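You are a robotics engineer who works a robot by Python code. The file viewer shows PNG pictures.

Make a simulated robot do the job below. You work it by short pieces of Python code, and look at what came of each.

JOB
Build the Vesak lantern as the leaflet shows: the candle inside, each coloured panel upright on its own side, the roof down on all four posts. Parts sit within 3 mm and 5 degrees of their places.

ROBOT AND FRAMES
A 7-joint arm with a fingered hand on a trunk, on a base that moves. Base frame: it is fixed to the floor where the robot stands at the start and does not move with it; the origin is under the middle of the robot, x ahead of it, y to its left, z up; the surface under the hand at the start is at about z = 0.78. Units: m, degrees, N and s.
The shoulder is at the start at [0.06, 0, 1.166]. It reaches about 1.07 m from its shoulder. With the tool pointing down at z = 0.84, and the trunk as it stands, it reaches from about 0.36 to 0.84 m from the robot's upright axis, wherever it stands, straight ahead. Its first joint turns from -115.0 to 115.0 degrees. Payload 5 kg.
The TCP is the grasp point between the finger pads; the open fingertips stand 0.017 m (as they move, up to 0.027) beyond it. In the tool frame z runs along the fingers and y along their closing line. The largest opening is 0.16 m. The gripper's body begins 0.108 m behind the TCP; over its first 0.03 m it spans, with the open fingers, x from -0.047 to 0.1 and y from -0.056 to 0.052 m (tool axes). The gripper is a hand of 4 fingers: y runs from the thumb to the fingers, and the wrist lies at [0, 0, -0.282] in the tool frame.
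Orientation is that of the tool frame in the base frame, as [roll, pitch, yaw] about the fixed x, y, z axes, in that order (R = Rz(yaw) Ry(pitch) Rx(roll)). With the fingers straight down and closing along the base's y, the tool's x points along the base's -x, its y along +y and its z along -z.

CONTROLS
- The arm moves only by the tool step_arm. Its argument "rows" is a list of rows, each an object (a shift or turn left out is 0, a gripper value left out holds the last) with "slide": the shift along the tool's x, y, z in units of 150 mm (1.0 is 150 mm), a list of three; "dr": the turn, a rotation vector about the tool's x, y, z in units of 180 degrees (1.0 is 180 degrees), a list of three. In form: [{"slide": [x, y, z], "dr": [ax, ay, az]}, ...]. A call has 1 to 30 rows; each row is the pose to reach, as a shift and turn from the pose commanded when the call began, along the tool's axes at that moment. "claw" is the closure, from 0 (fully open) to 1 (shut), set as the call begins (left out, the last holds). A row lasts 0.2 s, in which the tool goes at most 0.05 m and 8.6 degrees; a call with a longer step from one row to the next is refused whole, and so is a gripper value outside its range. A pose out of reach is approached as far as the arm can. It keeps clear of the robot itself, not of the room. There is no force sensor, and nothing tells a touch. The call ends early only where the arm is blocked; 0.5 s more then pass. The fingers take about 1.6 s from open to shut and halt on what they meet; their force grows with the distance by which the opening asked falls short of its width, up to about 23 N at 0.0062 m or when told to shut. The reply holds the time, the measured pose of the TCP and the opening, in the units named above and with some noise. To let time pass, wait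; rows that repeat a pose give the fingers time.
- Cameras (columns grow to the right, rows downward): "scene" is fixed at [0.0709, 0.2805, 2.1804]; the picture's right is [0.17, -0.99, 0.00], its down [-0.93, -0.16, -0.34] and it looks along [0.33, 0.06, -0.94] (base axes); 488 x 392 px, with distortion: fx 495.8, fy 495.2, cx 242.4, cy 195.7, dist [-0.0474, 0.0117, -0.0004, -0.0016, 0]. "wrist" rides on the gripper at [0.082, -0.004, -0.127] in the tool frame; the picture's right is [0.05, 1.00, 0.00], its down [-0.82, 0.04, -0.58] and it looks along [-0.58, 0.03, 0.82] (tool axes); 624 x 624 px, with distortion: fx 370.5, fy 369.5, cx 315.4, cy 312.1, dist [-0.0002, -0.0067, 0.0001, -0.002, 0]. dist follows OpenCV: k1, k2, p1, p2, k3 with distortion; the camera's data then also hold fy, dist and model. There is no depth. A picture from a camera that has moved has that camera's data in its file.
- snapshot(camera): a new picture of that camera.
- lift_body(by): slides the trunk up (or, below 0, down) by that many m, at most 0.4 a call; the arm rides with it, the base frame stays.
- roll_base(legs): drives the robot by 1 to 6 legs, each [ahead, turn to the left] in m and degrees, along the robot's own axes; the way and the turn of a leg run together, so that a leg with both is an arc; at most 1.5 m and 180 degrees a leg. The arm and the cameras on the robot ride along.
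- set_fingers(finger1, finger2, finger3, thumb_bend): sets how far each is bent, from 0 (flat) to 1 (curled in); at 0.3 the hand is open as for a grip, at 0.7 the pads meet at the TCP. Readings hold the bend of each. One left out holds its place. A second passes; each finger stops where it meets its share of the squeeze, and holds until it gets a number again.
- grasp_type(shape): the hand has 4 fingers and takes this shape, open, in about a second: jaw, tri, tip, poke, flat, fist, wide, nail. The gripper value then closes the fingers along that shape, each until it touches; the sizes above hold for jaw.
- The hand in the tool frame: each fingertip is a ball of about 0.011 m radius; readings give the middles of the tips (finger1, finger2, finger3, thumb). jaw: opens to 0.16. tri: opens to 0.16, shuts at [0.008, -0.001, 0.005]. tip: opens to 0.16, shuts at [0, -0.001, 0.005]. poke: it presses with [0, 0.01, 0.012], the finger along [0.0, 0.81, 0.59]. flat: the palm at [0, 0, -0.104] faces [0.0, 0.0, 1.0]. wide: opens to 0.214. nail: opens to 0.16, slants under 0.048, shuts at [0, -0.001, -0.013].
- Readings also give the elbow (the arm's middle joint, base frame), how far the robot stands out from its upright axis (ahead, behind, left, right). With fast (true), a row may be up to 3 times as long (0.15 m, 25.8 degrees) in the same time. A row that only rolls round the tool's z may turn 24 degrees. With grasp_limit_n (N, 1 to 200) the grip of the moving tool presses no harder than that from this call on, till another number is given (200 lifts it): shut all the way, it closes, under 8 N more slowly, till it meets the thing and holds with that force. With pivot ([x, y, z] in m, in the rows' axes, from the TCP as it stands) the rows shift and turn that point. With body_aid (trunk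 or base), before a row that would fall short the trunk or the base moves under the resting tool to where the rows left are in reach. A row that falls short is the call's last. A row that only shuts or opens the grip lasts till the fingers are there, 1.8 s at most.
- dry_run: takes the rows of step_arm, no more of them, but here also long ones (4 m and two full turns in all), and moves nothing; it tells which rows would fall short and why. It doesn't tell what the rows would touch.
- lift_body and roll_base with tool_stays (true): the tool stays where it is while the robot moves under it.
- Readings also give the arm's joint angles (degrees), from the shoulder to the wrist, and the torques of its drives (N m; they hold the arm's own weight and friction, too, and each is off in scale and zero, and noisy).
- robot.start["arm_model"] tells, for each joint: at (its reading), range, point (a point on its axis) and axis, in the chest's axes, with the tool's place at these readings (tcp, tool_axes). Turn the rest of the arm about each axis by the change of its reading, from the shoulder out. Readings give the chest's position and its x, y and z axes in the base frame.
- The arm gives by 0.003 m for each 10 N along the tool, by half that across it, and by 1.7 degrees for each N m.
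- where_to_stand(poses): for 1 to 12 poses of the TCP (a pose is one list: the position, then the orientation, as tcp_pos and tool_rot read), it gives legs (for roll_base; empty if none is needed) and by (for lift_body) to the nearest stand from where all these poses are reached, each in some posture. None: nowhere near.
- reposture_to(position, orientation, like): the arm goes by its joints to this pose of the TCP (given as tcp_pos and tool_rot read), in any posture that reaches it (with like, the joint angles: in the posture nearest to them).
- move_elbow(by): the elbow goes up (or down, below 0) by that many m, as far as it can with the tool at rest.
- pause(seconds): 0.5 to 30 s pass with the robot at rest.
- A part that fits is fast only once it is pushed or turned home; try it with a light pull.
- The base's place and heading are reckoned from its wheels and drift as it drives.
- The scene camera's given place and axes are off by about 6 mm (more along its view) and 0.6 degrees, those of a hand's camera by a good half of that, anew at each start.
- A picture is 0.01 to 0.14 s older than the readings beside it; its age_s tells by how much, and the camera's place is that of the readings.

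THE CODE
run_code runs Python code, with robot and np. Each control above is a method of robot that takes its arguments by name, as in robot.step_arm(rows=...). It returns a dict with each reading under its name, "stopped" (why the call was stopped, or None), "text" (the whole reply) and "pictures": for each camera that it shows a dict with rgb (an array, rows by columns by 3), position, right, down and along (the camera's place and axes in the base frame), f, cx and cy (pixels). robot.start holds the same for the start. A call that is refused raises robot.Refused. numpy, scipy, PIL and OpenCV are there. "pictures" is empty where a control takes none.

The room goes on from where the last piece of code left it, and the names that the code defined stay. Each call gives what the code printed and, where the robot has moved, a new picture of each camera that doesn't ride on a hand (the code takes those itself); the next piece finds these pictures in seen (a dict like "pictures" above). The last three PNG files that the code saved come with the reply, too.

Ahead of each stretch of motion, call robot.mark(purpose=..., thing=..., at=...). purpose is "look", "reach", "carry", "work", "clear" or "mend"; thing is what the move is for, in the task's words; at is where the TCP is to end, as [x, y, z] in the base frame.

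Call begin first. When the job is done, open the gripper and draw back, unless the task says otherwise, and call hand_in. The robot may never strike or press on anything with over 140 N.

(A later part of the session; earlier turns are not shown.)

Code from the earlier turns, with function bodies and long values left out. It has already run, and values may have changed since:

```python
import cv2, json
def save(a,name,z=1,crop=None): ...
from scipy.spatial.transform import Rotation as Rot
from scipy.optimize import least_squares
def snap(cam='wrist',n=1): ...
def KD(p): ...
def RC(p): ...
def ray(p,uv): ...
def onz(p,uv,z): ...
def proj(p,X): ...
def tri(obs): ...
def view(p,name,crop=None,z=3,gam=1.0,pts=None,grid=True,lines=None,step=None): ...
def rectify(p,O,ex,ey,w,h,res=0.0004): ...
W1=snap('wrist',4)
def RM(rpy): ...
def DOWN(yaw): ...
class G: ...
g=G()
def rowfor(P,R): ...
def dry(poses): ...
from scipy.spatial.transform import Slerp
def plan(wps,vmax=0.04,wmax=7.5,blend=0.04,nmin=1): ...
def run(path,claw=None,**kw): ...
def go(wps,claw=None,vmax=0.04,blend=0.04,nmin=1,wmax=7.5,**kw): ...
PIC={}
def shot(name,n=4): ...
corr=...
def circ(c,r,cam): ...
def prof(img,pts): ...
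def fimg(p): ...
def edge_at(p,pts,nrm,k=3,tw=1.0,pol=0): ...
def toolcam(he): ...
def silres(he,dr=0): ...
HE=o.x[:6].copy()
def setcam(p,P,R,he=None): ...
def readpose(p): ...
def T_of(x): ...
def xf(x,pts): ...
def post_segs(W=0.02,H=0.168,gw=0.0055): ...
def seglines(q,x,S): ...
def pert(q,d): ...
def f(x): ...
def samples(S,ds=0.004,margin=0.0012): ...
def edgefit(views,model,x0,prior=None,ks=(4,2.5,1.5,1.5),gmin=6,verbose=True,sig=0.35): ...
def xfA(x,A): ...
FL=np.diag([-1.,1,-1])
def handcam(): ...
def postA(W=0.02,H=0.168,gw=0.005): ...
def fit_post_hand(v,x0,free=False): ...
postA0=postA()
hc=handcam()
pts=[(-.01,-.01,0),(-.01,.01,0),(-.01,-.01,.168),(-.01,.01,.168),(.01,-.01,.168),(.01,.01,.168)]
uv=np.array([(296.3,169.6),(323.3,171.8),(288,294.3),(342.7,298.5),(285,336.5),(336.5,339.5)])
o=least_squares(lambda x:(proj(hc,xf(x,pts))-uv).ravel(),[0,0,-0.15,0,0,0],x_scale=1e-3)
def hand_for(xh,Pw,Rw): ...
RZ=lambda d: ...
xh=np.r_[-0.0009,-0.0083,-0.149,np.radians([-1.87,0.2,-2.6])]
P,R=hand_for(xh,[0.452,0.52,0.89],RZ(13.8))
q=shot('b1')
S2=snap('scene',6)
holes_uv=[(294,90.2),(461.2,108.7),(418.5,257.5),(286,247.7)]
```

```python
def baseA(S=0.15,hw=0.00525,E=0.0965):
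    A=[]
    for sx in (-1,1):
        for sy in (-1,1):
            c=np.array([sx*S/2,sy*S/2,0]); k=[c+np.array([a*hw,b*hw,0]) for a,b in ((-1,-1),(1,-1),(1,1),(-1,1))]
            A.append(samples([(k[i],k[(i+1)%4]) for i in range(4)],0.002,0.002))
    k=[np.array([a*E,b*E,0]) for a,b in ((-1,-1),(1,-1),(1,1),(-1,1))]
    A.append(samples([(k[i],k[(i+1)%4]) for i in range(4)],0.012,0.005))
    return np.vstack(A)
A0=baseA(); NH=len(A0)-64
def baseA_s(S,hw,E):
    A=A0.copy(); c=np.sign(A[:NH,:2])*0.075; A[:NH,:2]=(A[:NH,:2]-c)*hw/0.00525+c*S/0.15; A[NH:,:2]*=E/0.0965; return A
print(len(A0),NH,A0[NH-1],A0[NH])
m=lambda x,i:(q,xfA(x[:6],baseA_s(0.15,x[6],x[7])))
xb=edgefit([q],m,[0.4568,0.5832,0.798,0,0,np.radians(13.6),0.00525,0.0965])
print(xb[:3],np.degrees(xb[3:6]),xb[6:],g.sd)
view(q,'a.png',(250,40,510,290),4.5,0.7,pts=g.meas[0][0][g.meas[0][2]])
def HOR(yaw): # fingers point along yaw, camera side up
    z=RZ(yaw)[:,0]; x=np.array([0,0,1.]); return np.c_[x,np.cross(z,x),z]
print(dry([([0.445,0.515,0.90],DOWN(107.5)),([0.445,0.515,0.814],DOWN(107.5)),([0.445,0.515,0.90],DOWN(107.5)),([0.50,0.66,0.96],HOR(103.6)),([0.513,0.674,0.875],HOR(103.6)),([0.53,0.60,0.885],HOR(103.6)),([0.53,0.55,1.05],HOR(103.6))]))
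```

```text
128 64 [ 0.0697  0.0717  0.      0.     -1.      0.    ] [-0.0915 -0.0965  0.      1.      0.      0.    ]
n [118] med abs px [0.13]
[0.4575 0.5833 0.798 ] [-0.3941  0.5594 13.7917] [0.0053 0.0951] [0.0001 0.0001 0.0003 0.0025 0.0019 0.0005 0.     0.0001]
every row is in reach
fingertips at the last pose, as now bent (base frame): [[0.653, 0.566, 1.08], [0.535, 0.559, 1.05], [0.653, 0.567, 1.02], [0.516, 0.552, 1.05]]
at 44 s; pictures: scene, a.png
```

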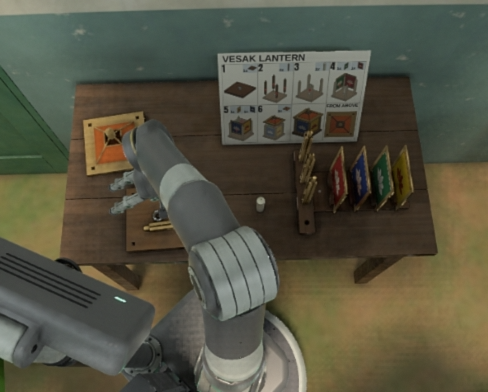

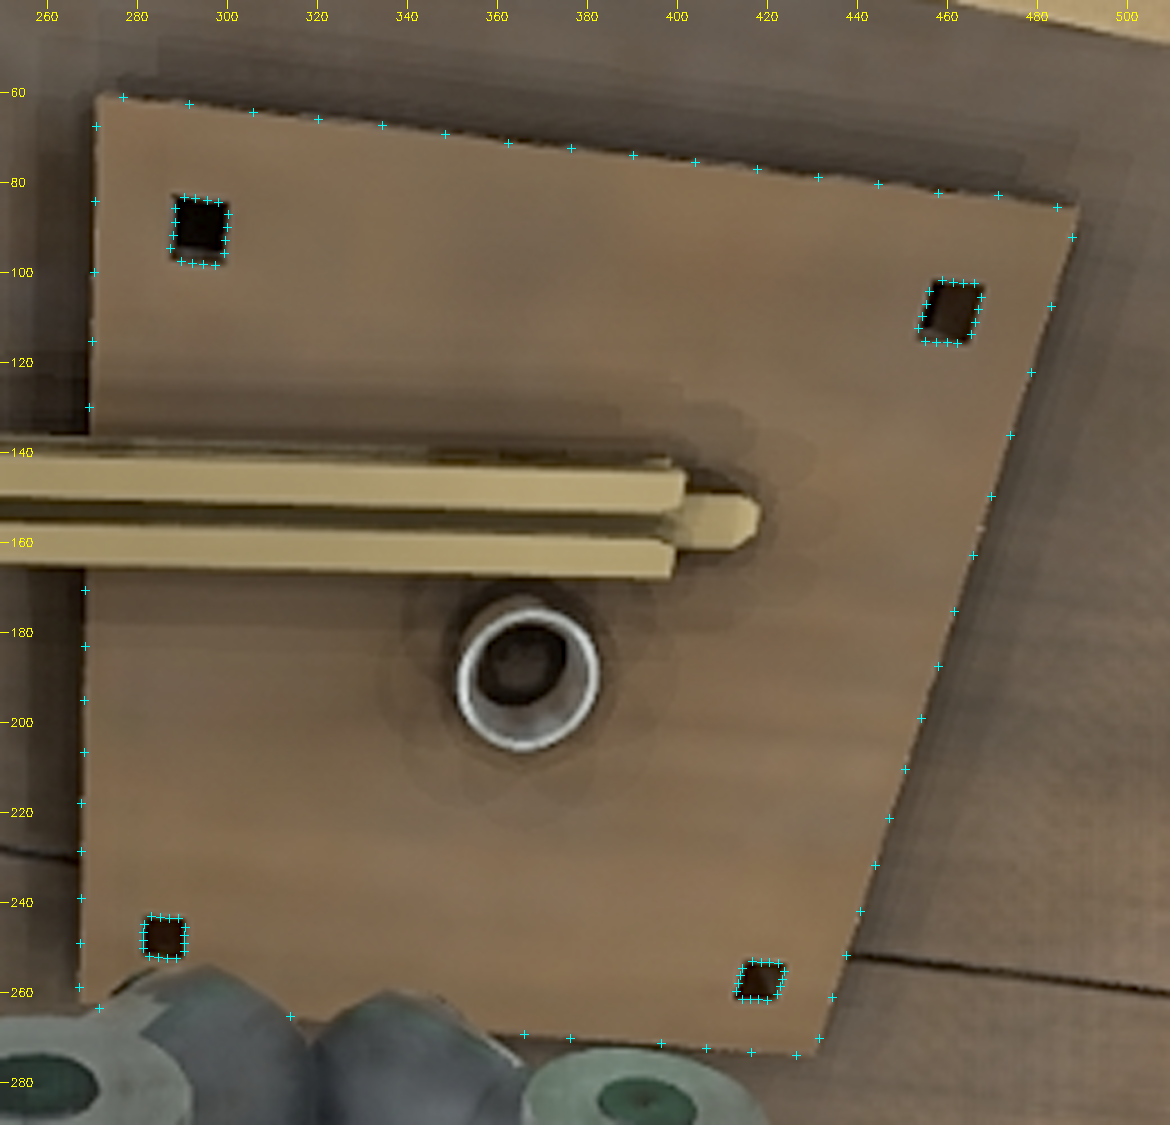

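```python
robot.mark(purpose='mend',thing='fallen post',at=[0.4447,0.5148,0.815])
r=robot.grasp_type(shape='jaw')
r=go([([0.4447,0.5148,0.89],DOWN(107.5))],claw=0.68,wmax=8.3)
print(r['text'])
q2=shot('f1'); setcam(q2,*readpose(q2))
view(q2,'a.png',None,2,0.7)
```

```text
t 47.7 cmd [0.4447 0.5148 0.89  ] err mm [-2.9  1.8  0.8] deg [0.04 0.22 0.1 ] w 0.0517 stopped None
time_s: 47.7
tcp_pos: [0.4418, 0.5166, 0.8908]
tool_rot: [-179.8, -0.1, 107.6]
gripper_width: 0.0517
shape: jaw
bend: [0.58, 0.58, 0.58, 0.57]
fingertips: [[0.0299, 0.0359, 0.006], [0.0004, 0.0348, 0.0057], [-0.0305, 0.0357, 0.0057], [0.0002, -0.0375, 0.0037]]
joint angles: [-50.9, 26.9, 17.6, 126.1, -24.5, 33.9, 18.9]
joint torques: [1.28, -26.51, 1.32, -8.79, 0.11, 0.02, 0.07]
elbow: [0.2763, 0.3633, 1.495]
joints allow a turn about the tool's z of: [210.0, -220.0]
trunk travel left (down, up): [-0.775, 0.215]
robot x, y, heading: [0.0313, 0.33, -35.4]
stands out: [0.31, 0.302, 0.48, 0.345]
chest position: [0.0317, 0.3327, 1.1697]
chest axes: [[0.8136, -0.5814, -0.0001], [0.5814, 0.8136, -0.0001], [0.0002, 0.0, 1.0]]
f1 pic err mm [-0.8  2.8  0.7] deg [0.08 0.24 0.11]
at 48 s; pictures: scene, a.png
```

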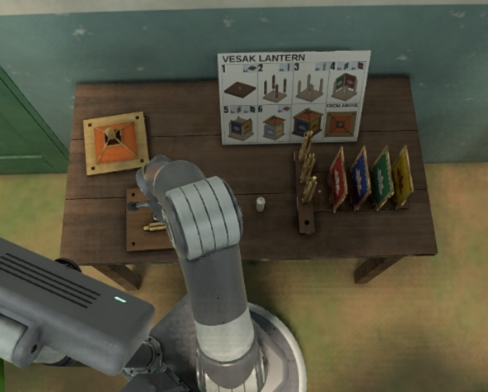

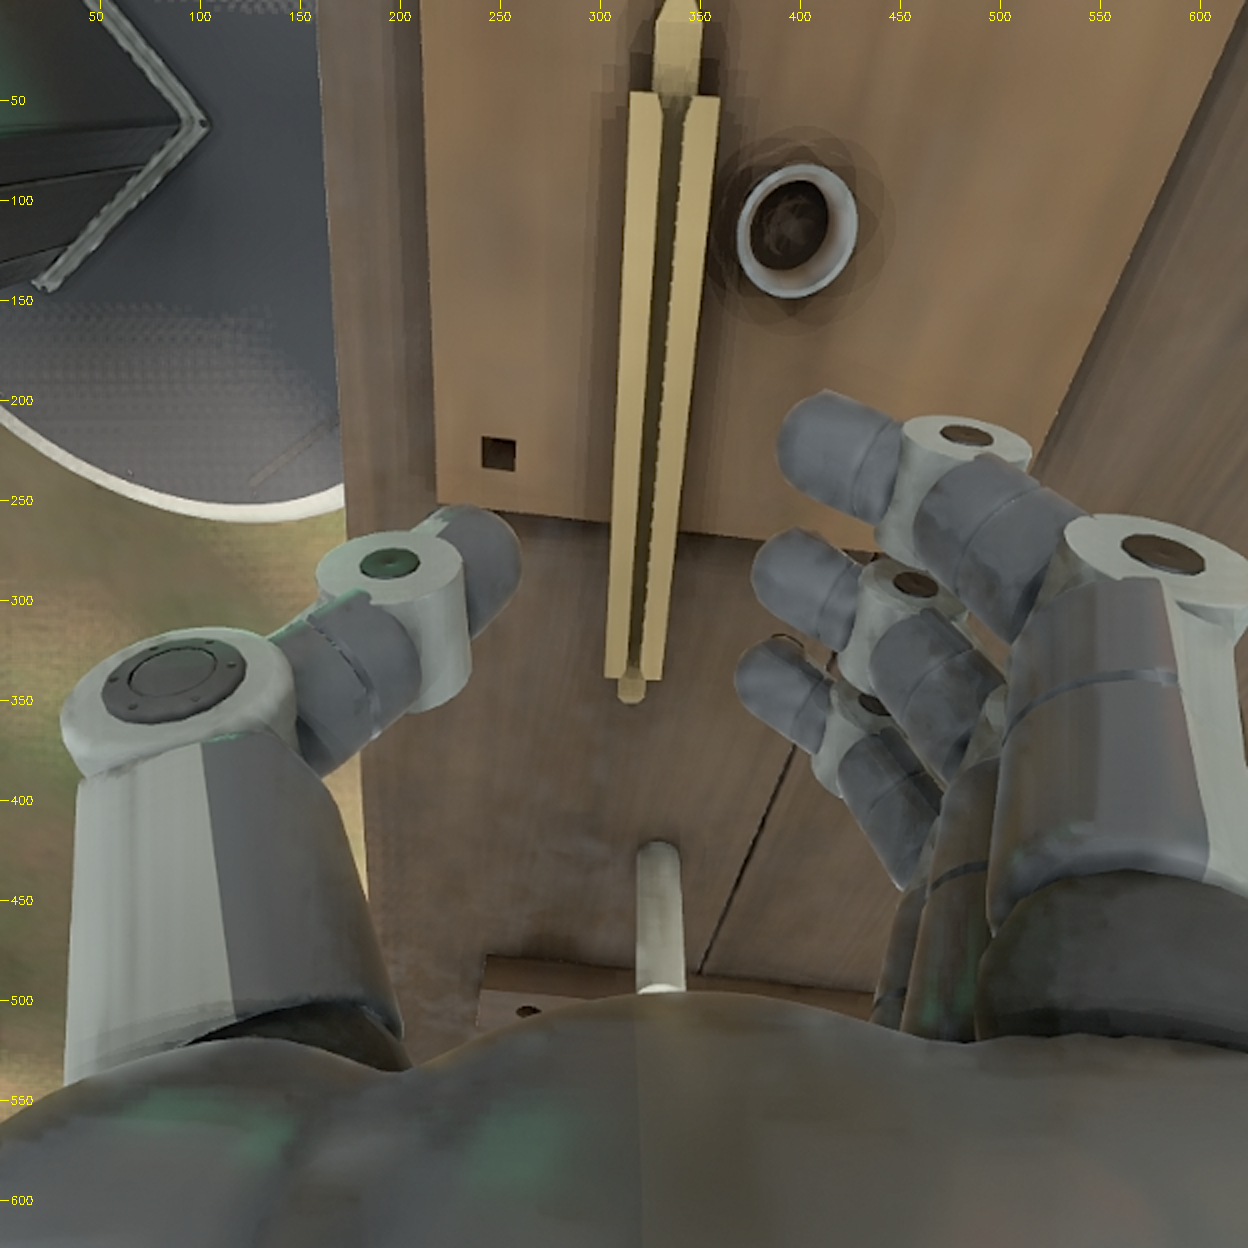

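```python
def camof(v,he,d):
    P,R=v['rp'] if 'rp' in v else v.setdefault('rp',readpose(v))
    c=dict(f=370.5,fy=369.5,cx=315.4,cy=312.1,dist=W1['dist'])
    return setcam(c,P+d[:3],Rot.from_rotvec(d[3:]).as_matrix()@R,he)
def lyA(L=0.168):
    A=[]
    for sx in (-1,1):
        A.append(samples([((sx*.01,-L/2,.02),(sx*.01,L/2,.02))],0.008,0.004))
        for sy in (-1,1): A.append(samples([((sx*.01,sy*L/2,.02),(sx*.0045,sy*L/2,.02))],0.001,0.0012))
    return np.vstack(A)
LY=lyA()
b1=PIC['b1']; f1=PIC['f1']; p1h=PIC['p1h']; p1g=PIC['p1g']; p1l=PIC['p1l']
def polymask(polys):
    M=np.ones((624,624),np.uint8)
    for pl in polys: cv2.fillPoly(M,[np.array(pl,np.int32)],0)
    return lambda uv:M[np.clip(uv[:,1].round().astype(int),0,623),np.clip(uv[:,0].round().astype(int),0,623)]>0
b1['mask']=polymask([[(270,262),(290,250),(345,255),(420,270),(420,300),(270,300)]])
f1['mask']=polymask([[(200,262),(232,248),(265,270),(265,330),(200,330)],[(372,190),(530,200),(624,260),(624,600),(372,600)]])
VW=[b1,f1,W1,p1h,p1g,p1l]
pcs={k:[(2,a),(3,b)] for k,(a,b) in corr.items()}
pcs['holder_tl']+=[(4,(288.3,142.8)),(5,(295.3,115))]; pcs['holder_tr']+=[(4,(350.2,146.3)),(5,(342.5,118))]
pcs['hhole']=[(5,(316.7,150.7)),(1,(264,505.5))]
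pcs['blue_top_near']+=[(5,(91.5,239))]
pn=list(pcs); X0=np.array([tri([(VW[i],uv) for i,uv in pcs[k]])[0] for k in pn])
SD=np.r_[[0.0006]*3,[np.radians(0.06)]*3]
def unpack(x): return x[:6],x[6:42].reshape(6,6),x[42:46],x[46:50],x[50:53],x[53:].reshape(-1,3)
def model(x,i):
    he,D,pl,po,sz,X=unpack(x)
    A=xfA([pl[0],pl[1],pl[2],0,0,pl[3]],baseA_s(sz[2],sz[0],sz[1])); B=xfA([po[0],po[1],pl[2],0,0,po[2]],LY*[1,po[3]/0.168,1,1,1,1])
    return camof(VW[i],he,D[i]),np.vstack([A,B])
def prior(x):
    he,D,pl,po,sz,X=unpack(x); cs=[camof(VW[i],he,D[i]) for i in range(6)]
    rr=[(proj(cs[i],X[j])[0]-uv)/0.6 for j,k in enumerate(pn) for i,uv in pcs[k]]
    return np.r_[np.concatenate(rr),(D/SD).ravel(),he[:3]/0.0035,he[3:]/np.radians(0.35),silres(he,0.0005)/0.002,(sz[2]-0.15)/0.0005,(X[pn.index('hhole'),2]-X[0,2])/0.0003,(X[1,2]-X[0,2])/0.0003]
x0=np.r_[HE,np.zeros(36),0.4575,0.5833,0.798,np.radians(13.8),0.4438,0.5177,np.radians(17.5),0.168,0.0053,0.095,0.15,X0.ravel()]
cam,A=model(x0,1); view(f1,'b.png',(200,0,624,380),3,0.7,pts=proj(cam,A[:,:3]))
xx=edgefit(VW[:2],model,x0,prior,ks=(7,4,2,1.5))
he,D,pl,po,sz,X=unpack(xx); print('he',he[:3]*1000,np.degrees(he[3:]),'sd',g.sd[:3]*1000,np.degrees(g.sd[3:6])); print((D/SD).round(1)); print(pl[:3],np.degrees(pl[3]),po[:2],np.degrees(po[2]),po[3],sz)
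print(dict(zip(pn,X))); print(np.abs(prior(xx)).max())
view(f1,'a.png',(200,0,624,380),3,0.7,pts=g.meas[1][0][g.meas[1][2]])
```

```text
n [166, 99] med abs px [0.11, 0.09]
he [ 2.9318 -1.8194 -4.9864] [ 0.2891 -0.6143 -0.1264] sd [0.5892 0.5527 0.8778] [0.0912 0.075  0.118 ]
[[-0.1 -0.4  0.7 -0.1 -0.5  0.4]
 [ 0.3  0.3 -0.6  0.1 -0.1 -0.2]
 [ 0.4 -0.1 -0.  -0.1 -0.   0.2]
 [-1.2  0.5 -0.4  0.1  0.4 -0.2]
 [-0.3 -0.5 -0.1 -0.1  0.1  0. ]
 [ 0.8  0.1  0.4  0.2 -0.4 -0.2]]
[0.459  0.5839 0.7999] 13.72155831821107 [0.4454 0.5183] 17.459443568547815 0.16975679592633292 [0.0053 0.0948 0.1496]
{'holder_tl': array([0.4865, 0.129 , 0.7991]), 'holder_tr': array([0.4781, 0.1721, 0.7991]), 'post1_bl': array([0.5033, 0.1443, 0.8009]), 'blue_top_near': array([0.5709, 0.0133, 0.9521]), 'blue_joint': array([0.5815, 0.0153, 0.9517]), 'green_joint': array([ 0.5933, -0.046 ,  0.9519]), 'yellow_top_far': array([ 0.7285, -0.0736,  0.952 ]), 'leaf_h1': array([0.8117, 0.0566, 0.8067]), 'leaf_h2': array([0.7985, 0.1268, 0.807 ]), 'leaf_c': array([0.8231, 0.0953, 0.8377]), 'green_bot': array([ 0.581 , -0.0426,  0.7867]), 'rack_c': array([ 0.6102, -0.1405,  0.7819]), 'hhole': array([0.5114, 0.1557, 0.7991])}
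1.7550512186927594
at 48 s; pictures: b.png, a.png
```

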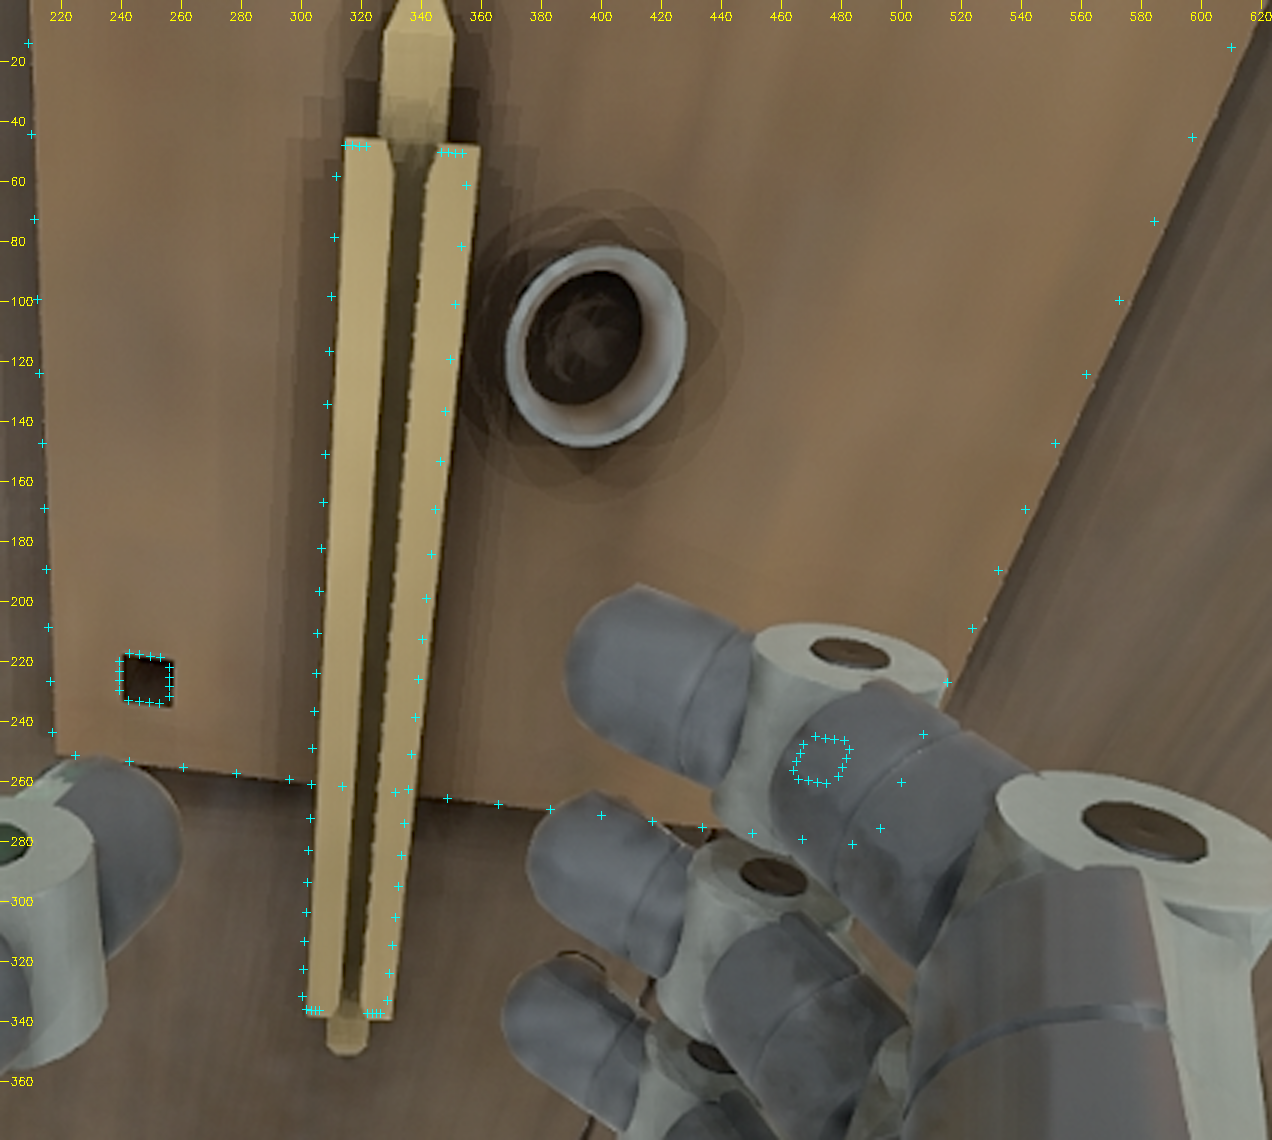

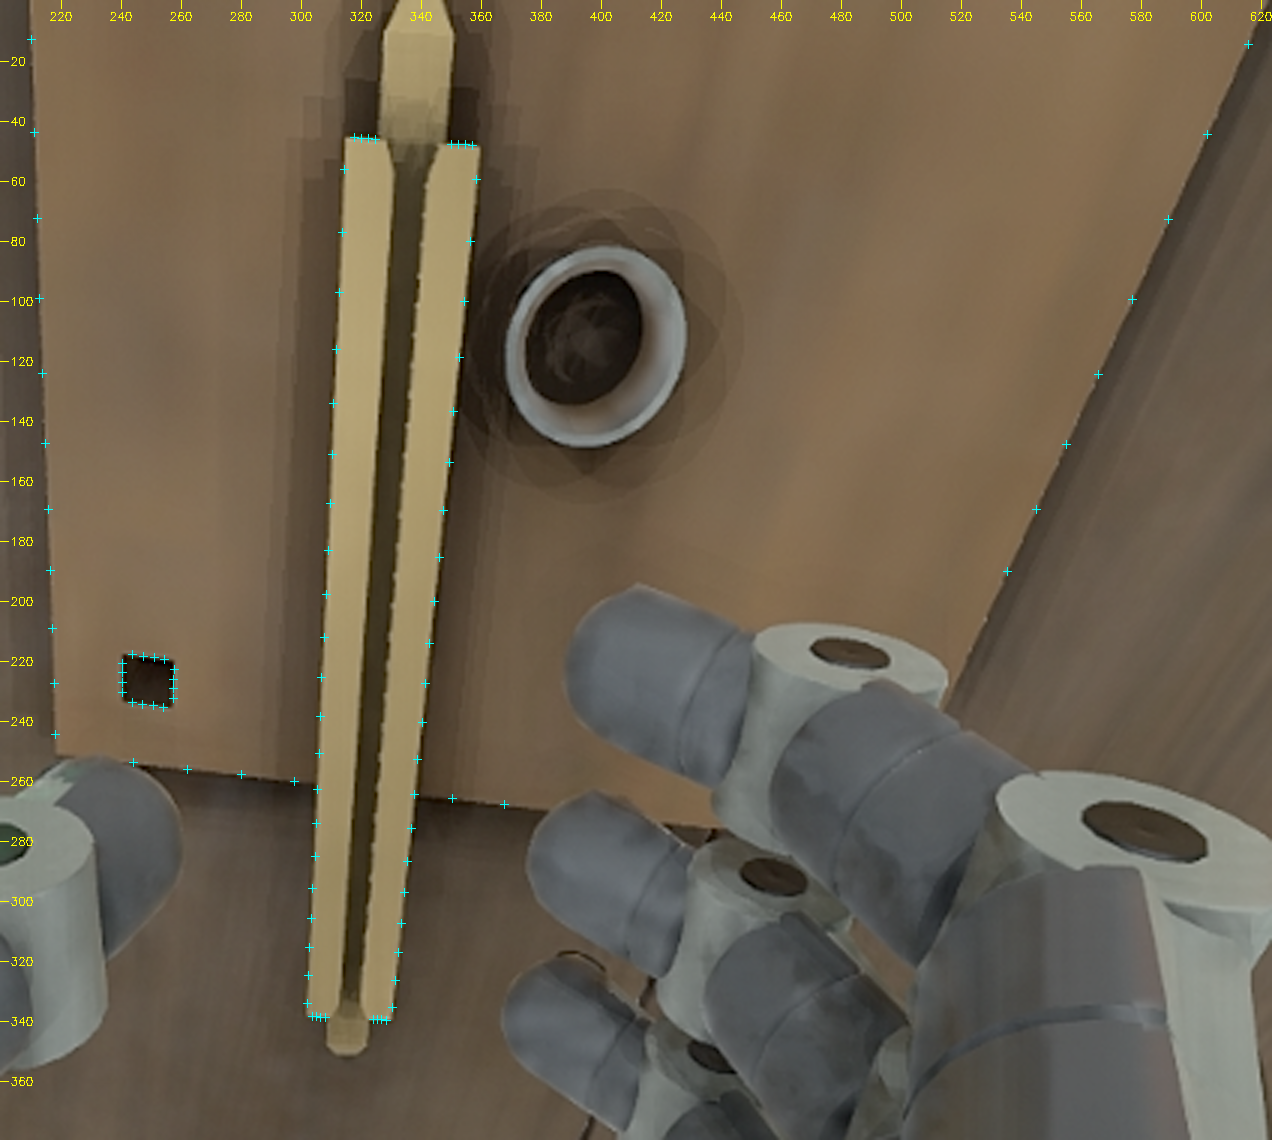

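```python
HE=he.copy(); PL=np.array([0.459,0.5839,0.7995,0,0,np.radians(13.72)])
def upd_off(v=None):
    if v is not None: P,R=(v['Pt'],v['Rt'])
    else: P,R=np.array(g.last['tcp_pos']),RM(g.last['tool_rot'])
    g.off=P-g.P; g.offR=R@g.R.T
def cmd(P,R): return np.array(P)-g.off, g.offR.T@R
def shot(name,n=4):
    p=snap('wrist',n); p['Pc']=g.P.copy(); p['Rc']=g.R.copy(); p['read']=g.last
    p['pos_read']=np.array(p['position']); p['R_read']=RC(p); p['rp']=readpose(p); setcam(p,*p['rp'])
    print(name,'at',p['Pt'],'off mm',((p['Pt']-g.P)*1000).round(1),'deg',np.degrees(Rot.from_matrix(p['Rt']@g.R.T).as_rotvec()).round(2))
    PIC[name]=p; upd_off(p); return p
upd_off(camof(f1,HE,D[1])); print(g.off)
r=go([cmd([0.4466,0.5145,0.8162],DOWN(107.5))],claw=0.72,vmax=0.02)
print(r['fingertips'],r['joint torques'])
q=shot('f2')
A=np.vstack([xfA(PL,baseA_s(0.15,0.0053,0.095)),xfA([po[0],po[1],PL[2],0,0,po[2]],LY*[1,0.17/0.168,1,1,1,1])])
view(q,'a.png',None,2,0.7,pts=proj(q,A[:,:3]))
```

```text
[-0.0017  0.0025  0.0004]
t 49.4 cmd [0.4483 0.512  0.8158] err mm [-0.9  2.2  5. ] deg [ 0.13  0.03 -0.21] w 0.0457 stopped None
[[0.0292, 0.0321, 0.0062], [0.0007, 0.0338, 0.0051], [-0.0299, 0.0316, 0.0064], [-0.0006, -0.0341, 0.0039]] [1.66, -23.44, 0.63, -6.44, 0.22, 0.11, 0.11]
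f2 at [0.4476 0.5143 0.8199] off mm [-0.7  2.3  4.1] deg [ 0.13 -0.   -0.25]
at 49 s; pictures: scene, a.png
```

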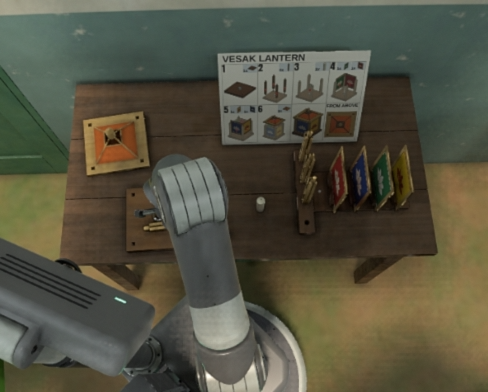

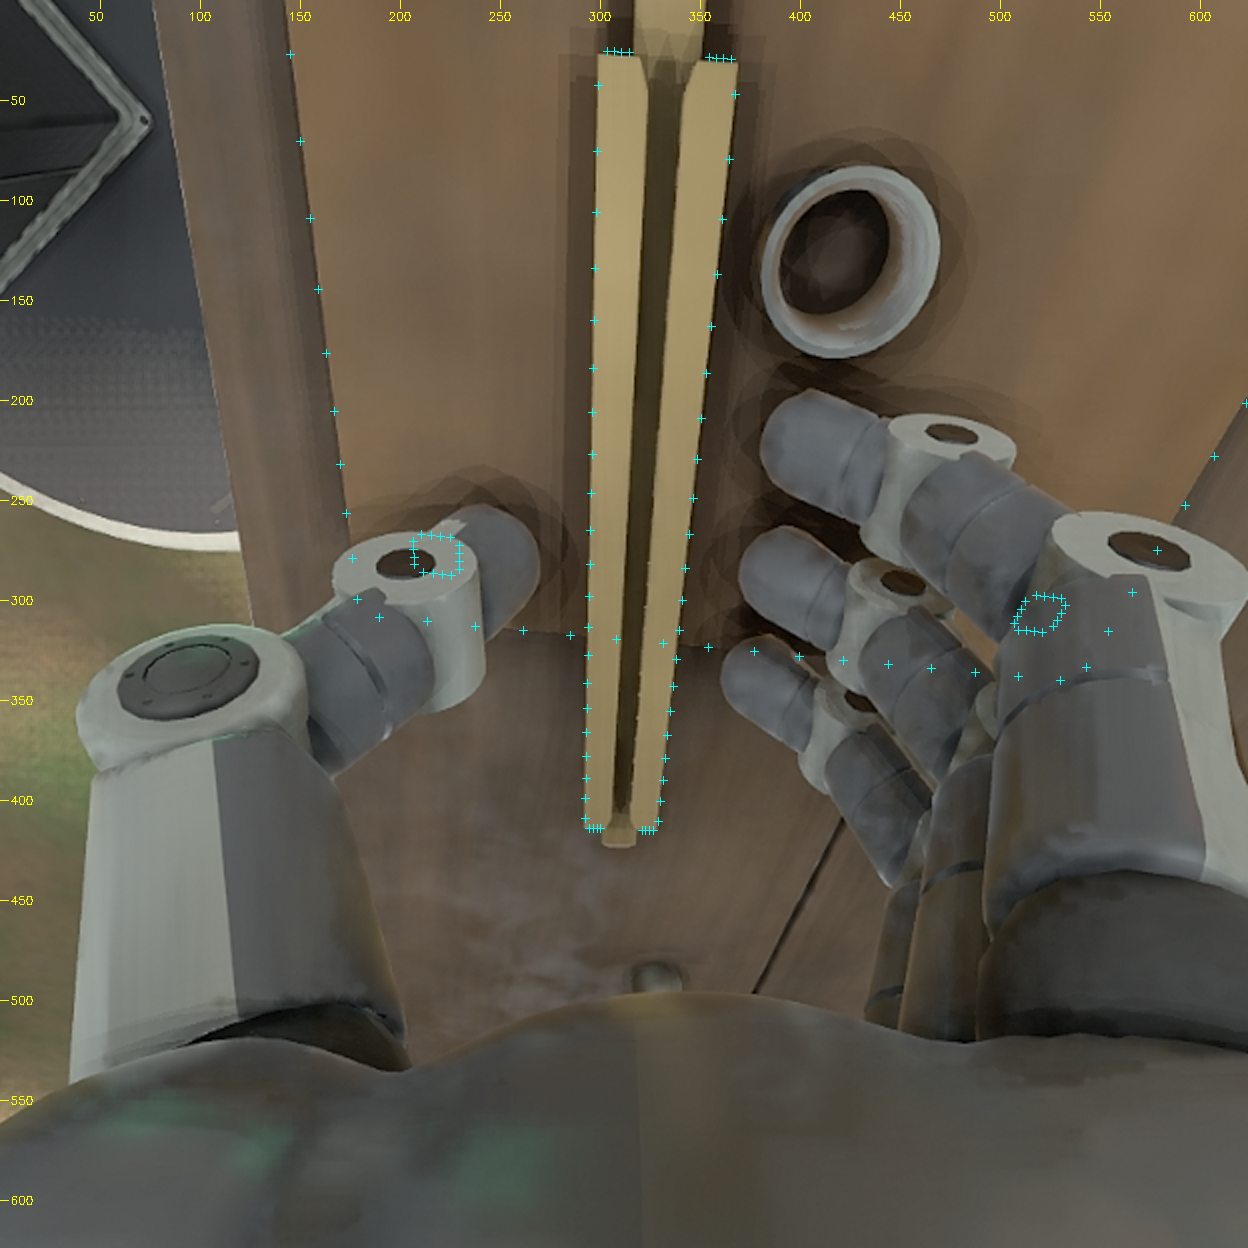

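```python
P=g.P+np.array([-0.0005,-0.0002,0.003])
r=run([(P,g.R)]*2,claw=0.76,grasp_limit_n=200)
r=run([(P,g.R)],claw=1.0)
print(r['fingertips'],r['bend'],r['joint torques'])
q=shot('f3')
view(q,'a.png',(150,0,550,450),3,0.7,pts=proj(q,A[:,:3]))
```

```text
t 50.3 cmd [0.4478 0.5118 0.8188] err mm [-2.2  0.1  1.3] deg [ 0.13  0.03 -0.21] w 0.0354 stopped None
t 51.0 cmd [0.4478 0.5118 0.8188] err mm [-3.3  1.5  1.9] deg [-0.02  0.51 -0.31] w 0.0256 stopped None
[[0.0307, 0.0222, 0.0055], [-0.0004, 0.0216, 0.0059], [-0.0303, 0.0219, 0.0065], [-0.0001, -0.0269, 0.0039]] [0.64, 0.65, 0.64, 0.63] [1.82, -26.29, 1.66, -8.99, 0.19, -0.82, 0.23]
f3 at [0.4447 0.5125 0.8208] off mm [-3.1  0.7  2.1] deg [-0.02  0.57 -0.29]
at 51 s; pictures: scene, a.png
```

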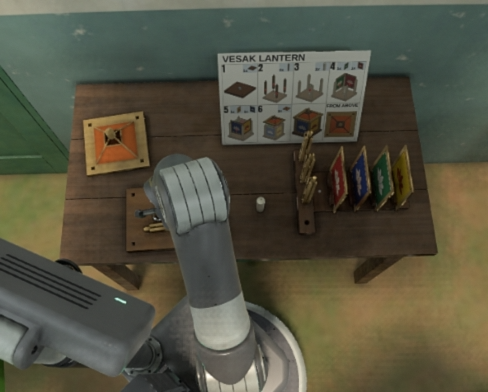

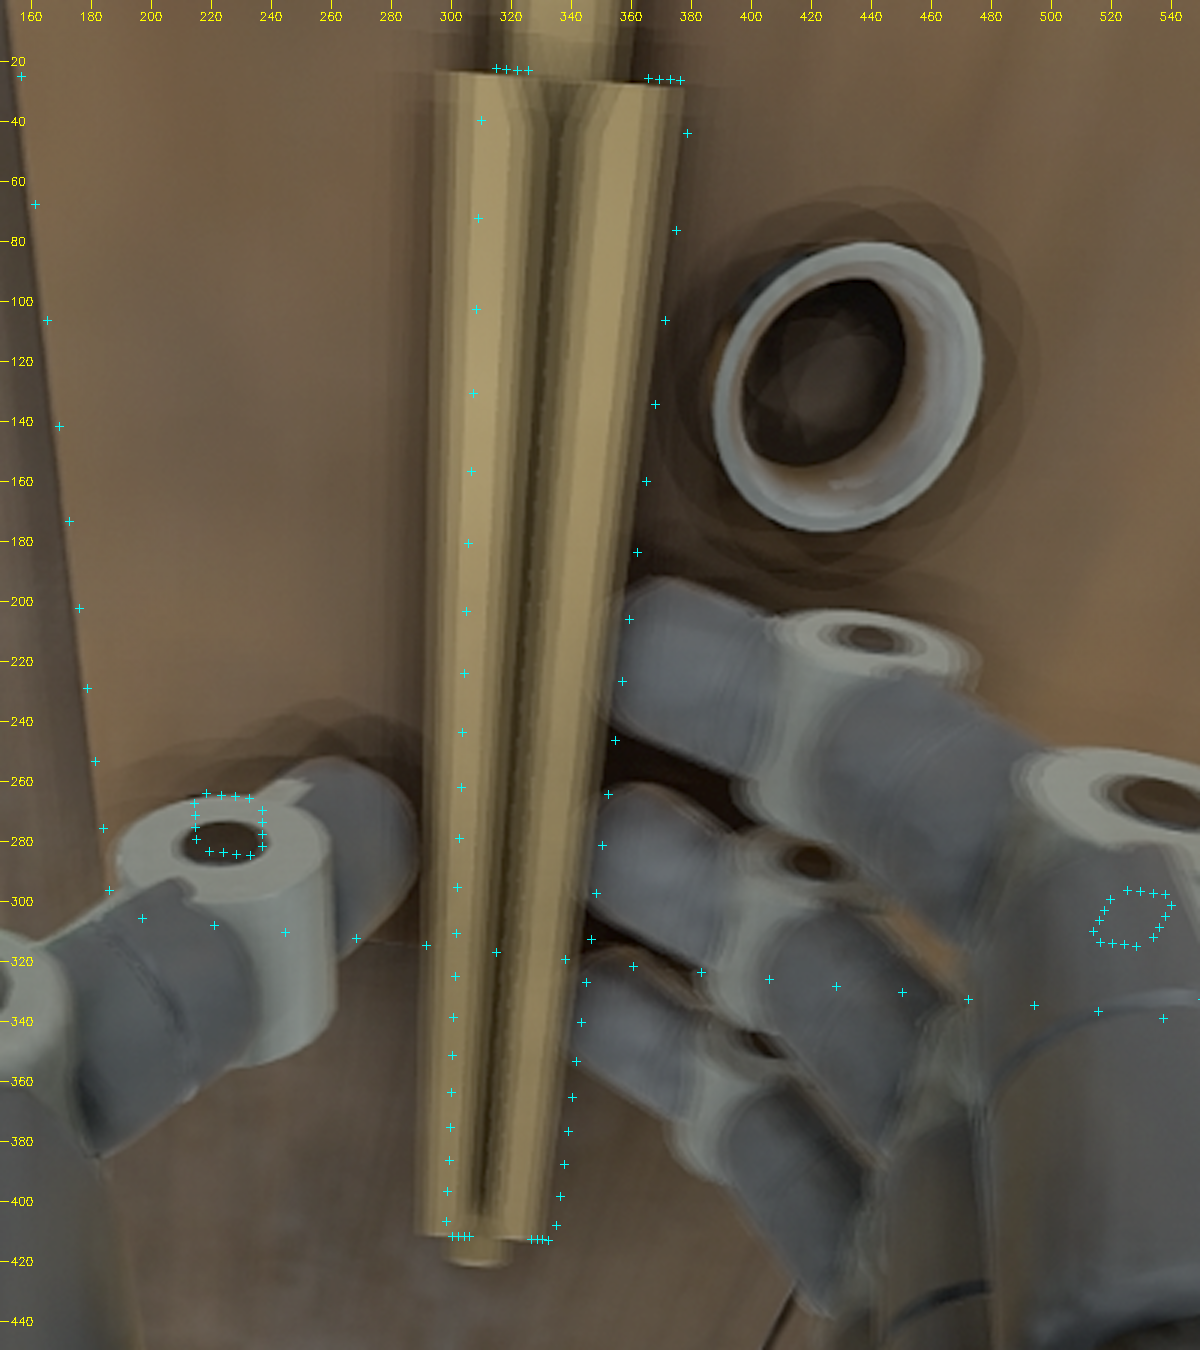

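```python
r=robot.pause(seconds=0.5); g.last=r
print(r['time_s'],r['tcp_pos'],r['gripper_width'],r['fingertips'],r['bend'],r['joint torques'])
q=shot('f4',2)
view(q,'a.png',(150,0,550,450),3,0.7,pts=proj(q,A[:,:3]))
```

```text
51.8 [0.4447, 0.5136, 0.8205] 0.0163 [[0.0296, 0.0135, 0.0055], [0.0004, 0.014, 0.0055], [-0.0301, 0.0142, 0.0061], [-0.0001, -0.0234, 0.0036]] [0.68, 0.68, 0.68, 0.64] [1.02, -27.66, 1.04, -8.29, 0.04, -0.67, 0.11]
f4 at [0.4454 0.5128 0.8204] off mm [-2.4  1.   1.6] deg [-0.07  0.62 -0.24]
at 52 s; pictures: scene, a.png
```

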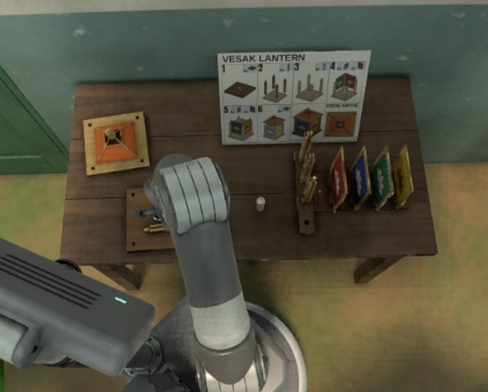

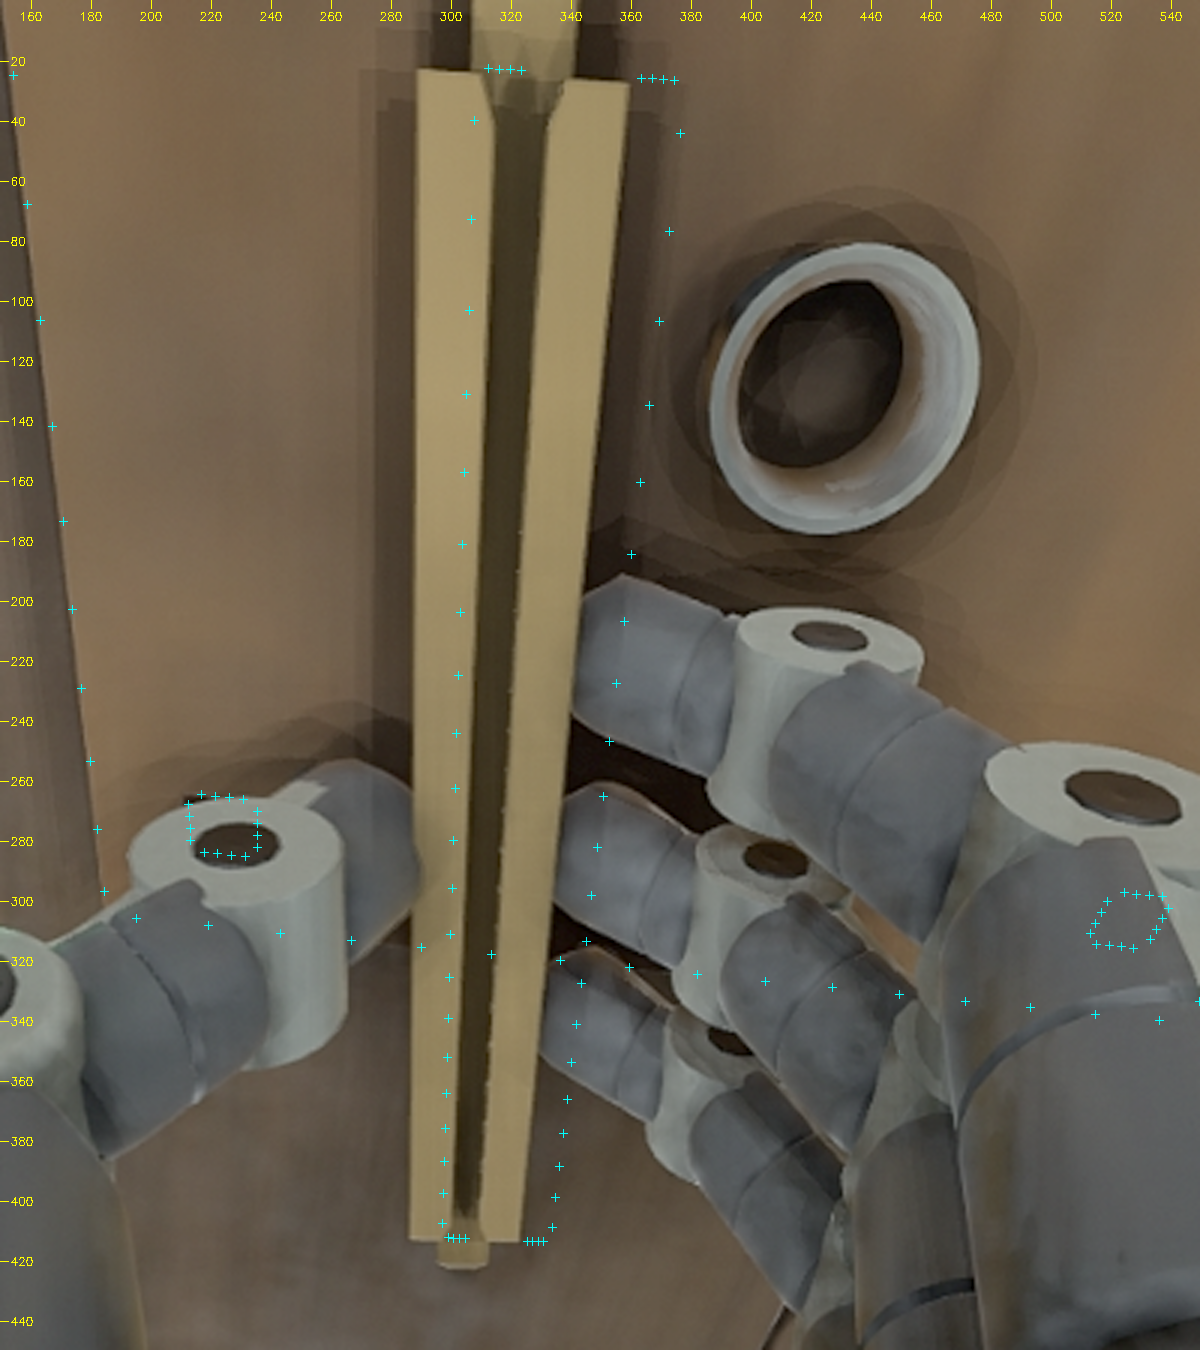

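```python
robot.mark(purpose='mend',thing='fallen post',at=[0.514,0.675,0.89])
r=go([(g.P+[0,0,0.06],g.R)],vmax=0.02)
print(r['fingertips'],r['bend'],r['joint torques'])
q=shot('f5',2)
view(q,'a.png',(150,0,550,450),3,0.7)
```

```text
t 53.4 cmd [0.4478 0.5118 0.8788] err mm [-1.7  2.6  0.2] deg [ 0.22  0.06 -0.31] w 0.0153 stopped None
[[0.0303, 0.0148, 0.0062], [0.0, 0.0149, 0.0057], [-0.0301, 0.0142, 0.0061], [0.0, -0.0228, 0.0044]] [0.68, 0.68, 0.68, 0.64] [1.5, -27.54, 1.18, -9.52, 0.41, -0.02, 0.14]
f5 at [0.446  0.5133 0.8797] off mm [-1.7  1.5  0.9] deg [ 0.2   0.1  -0.34]
at 53 s; pictures: scene, a.png
```

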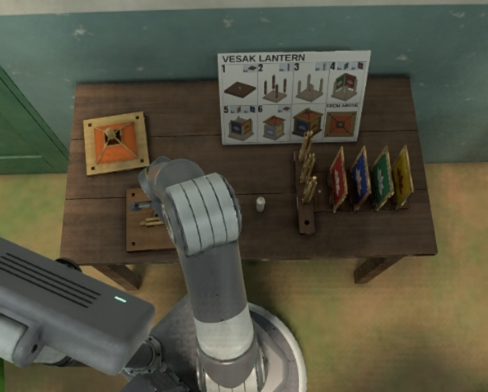

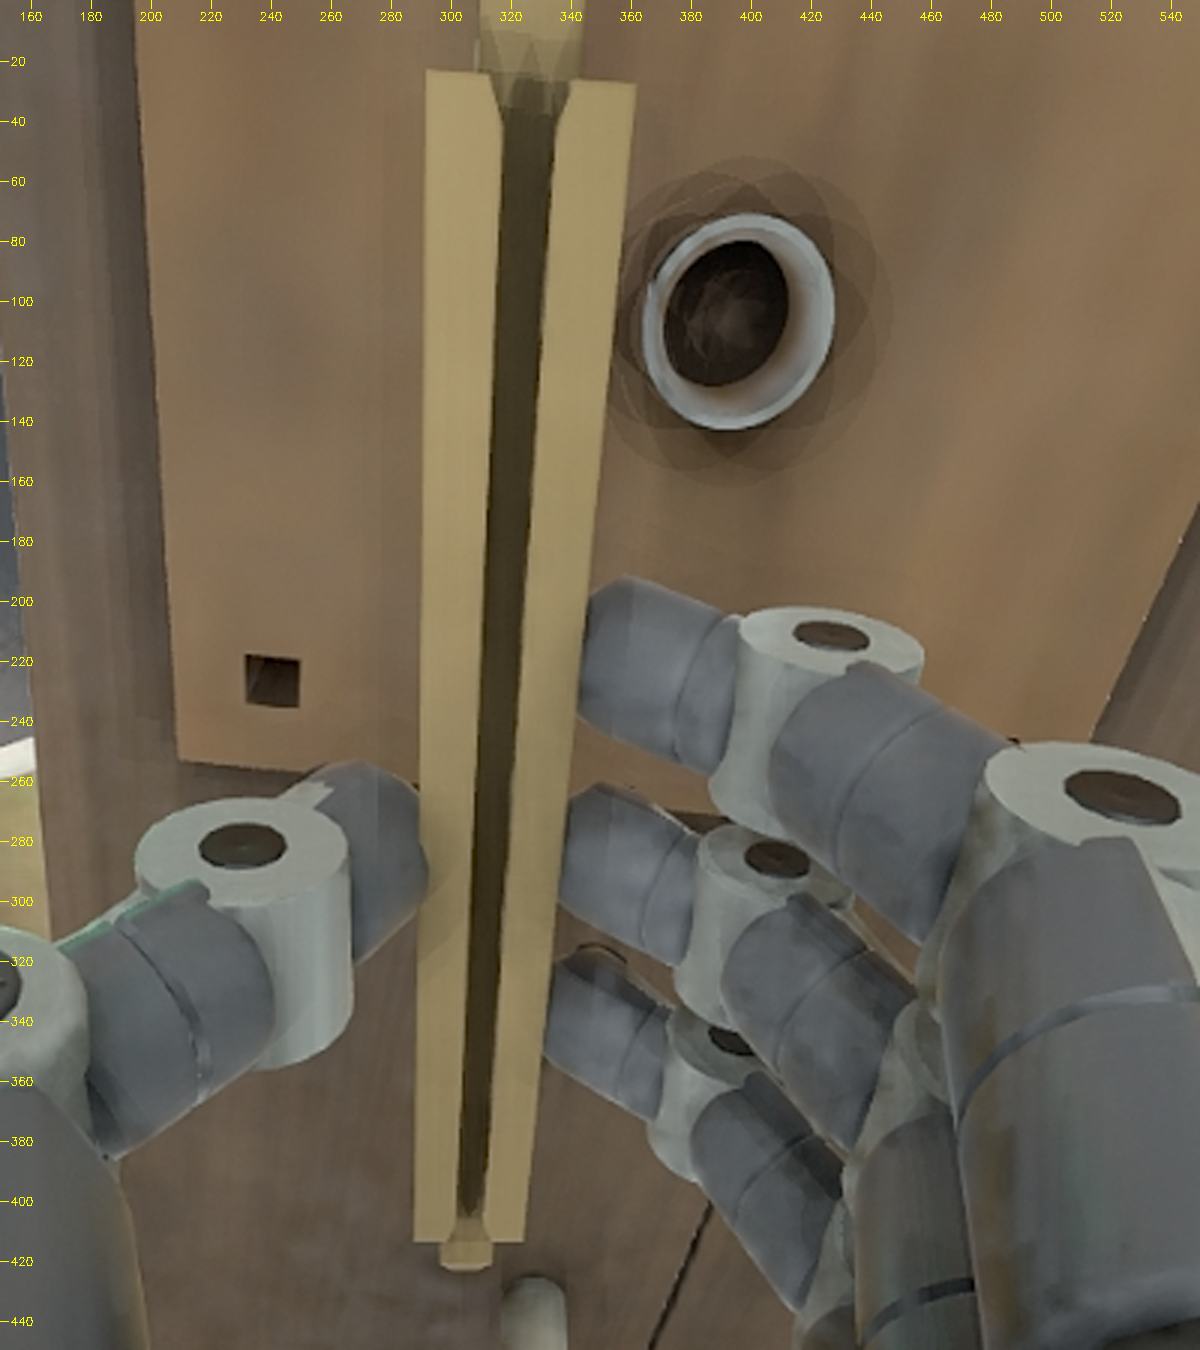

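```python
FH=np.array([[0,0,1.],[0,-1,0],[1,0,0]])
def handcam(F=FL): return setcam(dict(toolcam(HE)),np.zeros(3),F)
def hand_for(xh,Pw,Rw,F=FL):
    t,Rh=T_of(xh); Rhand=Rw@Rh.T; return np.array(Pw)-Rhand@t, Rhand@F
def faceA(H=0.17,W=0.0202):
    w=W/2; A=[]
    for sy in (-1,1):
        A.append(samples([((-w,sy*w,0.002),(-w,sy*w,H-0.002))],0.005))
        A.append(samples([((-w,sy*0.0024,0.008),(-w,sy*0.0024,H-0.008))],0.012))
        for zz in (0,H): A.append(samples([((-w,sy*w,zz),(-w,sy*0.0048,zz))],0.0007,0.001))
    return np.vstack(A)
FA=faceA(); hc=handcam(FH)
pts=[(-.01,.01,.17),(-.01,-.01,.17),(-.01,.01,0),(-.01,-.01,0)]
uv=np.array([(291.7,22.5),(361.7,27),(287.7,413.3),(324.3,413.7)])
o=least_squares(lambda x:(proj(hc,xf(x,pts))-uv).ravel(),[0.01,0.004,-0.08,0,0,0],x_scale=1e-3); print(o.x[:3],np.degrees(o.x[3:]),o.fun.round(1))
xh=edgefit([q],lambda x,i:(hc,xfA(x,FA)),o.x,ks=(2,1.5)); print(xh[:3],np.degrees(xh[3:]),g.sd[:3]*1000,np.degrees(g.sd[3:]))
def hole(sx,sy,dz=0): return xf(PL,[sx*0.075,sy*0.075,dz])[0]
P,R=hand_for(xh,hole(1,1,0.05),RZ(103.72),FH); print(P,Rot.from_matrix(R).as_euler('xyz',degrees=True))
mid=(np.array([0.475,0.57,0.96]),Slerp([0,1],Rot.from_matrix([g.R,R]))([0.5]).as_matrix()[0])
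path=plan([mid,(P+[0,0,0.02],R),(P,R)],wmax=7.5)
for Pp,Rp in path:
    t,Rh=T_of(xh); tip=Pp+Rp@FH.T@(t+Rh@[0,0,-0.018]); print(Pp,tip,Pp-0.282*Rp[:,2])
print(dry(path))
```

```text
[ 0.0105  0.003  -0.0802] [-0.227   0.3118  1.6982] [-0.  -0.1 -0.   0.1  0.2 -0.  -0.1  0. ]
n [110] med abs px [0.17]
[ 0.0106  0.0034 -0.0803] [-0.144   0.8607  2.7542] [0.082  0.1015 0.0267] [0.0196 0.1384 0.5613]
[0.5199 0.6636 0.9296] [ -9.5008 -89.1274 -69.5334]
[0.4489 0.5141 0.882 ] [0.4748 0.4196 0.8688] [0.45   0.5058 1.1639]
[0.4521 0.5211 0.8918] [0.4772 0.4281 0.8693] [0.4598 0.4867 1.1716]
[0.4565 0.5304 0.9048] [0.48   0.4408 0.8703] [0.4725 0.4619 1.1779]
[0.4609 0.5398 0.9178] [0.4825 0.455  0.8718] [0.4847 0.438  1.1797]
[0.4652 0.5491 0.9308] [0.4847 0.4705 0.8741] [0.4963 0.4158 1.1774]
[0.4696 0.5584 0.9438] [0.4866 0.4873 0.8772] [0.5071 0.3956 1.171 ]
[0.4744 0.5686 0.9546] [0.4886 0.5061 0.8793] [0.5175 0.3789 1.1588]
[0.4805 0.5815 0.9585] [0.4919 0.5287 0.8756] [0.5282 0.3679 1.1363]
[0.4876 0.5963 0.9571] [0.4959 0.5541 0.8681] [0.539  0.3623 1.1057]
[0.4948 0.6113 0.9554] [0.5    0.5803 0.8617] [0.5487 0.3605 1.0725]
[0.502  0.6263 0.9537] [0.504  0.6071 0.8568] [0.5572 0.3627 1.0373]
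[0.5092 0.6413 0.9521] [0.508  0.6341 0.8535] [0.5646 0.3692 1.0009]
[0.5164 0.6563 0.9504] [0.5121 0.6613 0.8518] [0.5709 0.38   0.9636]
[0.5199 0.6636 0.9393] [0.5141 0.6745 0.8412] [0.5735 0.3868 0.9351]
[0.5199 0.6636 0.9296] [0.5141 0.6745 0.8315] [0.5735 0.3868 0.9254]
every row is in reach
fingertips at the last pose, as now bent (base frame): [[0.532, 0.673, 0.96], [0.532, 0.674, 0.93], [0.532, 0.674, 0.9], [0.495, 0.665, 0.93]]
at 53 s; pictures: scene
```

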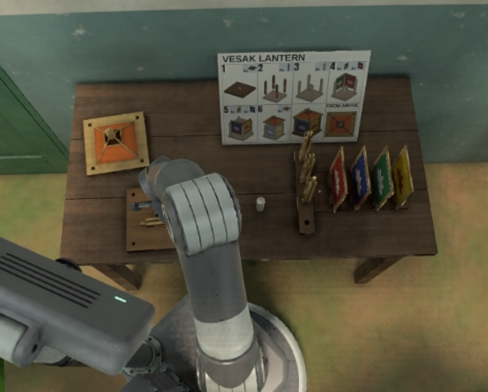

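```python
xh=np.r_[0.0105,0.0032,-0.0802,np.radians([-0.2,0.4,1.8])]
P,R=hand_for(xh,hole(1,1,0.035),RZ(103.72),FH); P,R=cmd(P,R)
mid=(np.array([0.475,0.57,0.955]),Slerp([0,1],Rot.from_matrix([g.R,R]))([0.5]).as_matrix()[0])
r=go([mid,(P+[0,0,0.025],R),(P,R)],wmax=6.5)
print(r['text'])
q=shot('i1',2)
view(q,'a.png',None,2,0.7)
view(q,'b.png',(250,340,400,500),7,0.7,pts=proj(q,xfA(PL,baseA_s(0.15,0.0053,0.095))[:,:3]))
```

```text
t 57.2 cmd [0.5215 0.663  0.9137] err mm [-1.1  1.2  0.7] deg [ 0.12  0.36 -0.26] w 0.0148 stopped None
time_s: 57.2
tcp_pos: [0.5204, 0.6642, 0.9144]
tool_rot: [-50.8, -89.4, -27.2]
gripper_width: 0.0148
shape: jaw
bend: [0.68, 0.68, 0.68, 0.65]
fingertips: [[0.03, 0.0135, 0.0058], [0.0, 0.0149, 0.0057], [-0.0301, 0.0142, 0.0061], [0.0, -0.0228, 0.0044]]
joint angles: [3.0, 98.2, 61.6, 98.7, 4.0, 51.5, -53.1]
joint torques: [1.13, -31.61, 10.97, -0.01, 2.02, 1.29, 0.18]
elbow: [0.3975, 0.0896, 1.0944]
joints allow a turn about the tool's z of: [310.0, -80.0]
trunk travel left (down, up): [-0.775, 0.215]
robot x, y, heading: [0.0313, 0.33, -35.4]
stands out: [0.514, 0.302, 0.587, 0.345]
chest position: [0.0315, 0.3319, 1.1684]
chest axes: [[0.8136, -0.5814, -0.0001], [0.5814, 0.8136, -0.0002], [0.0002, 0.0001, 1.0]]
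i1 at [0.52   0.6641 0.914 ] off mm [-1.5  1.1  0.3] deg [ 0.12  0.37 -0.23]
at 57 s; pictures: scene, a.png, b.png
```

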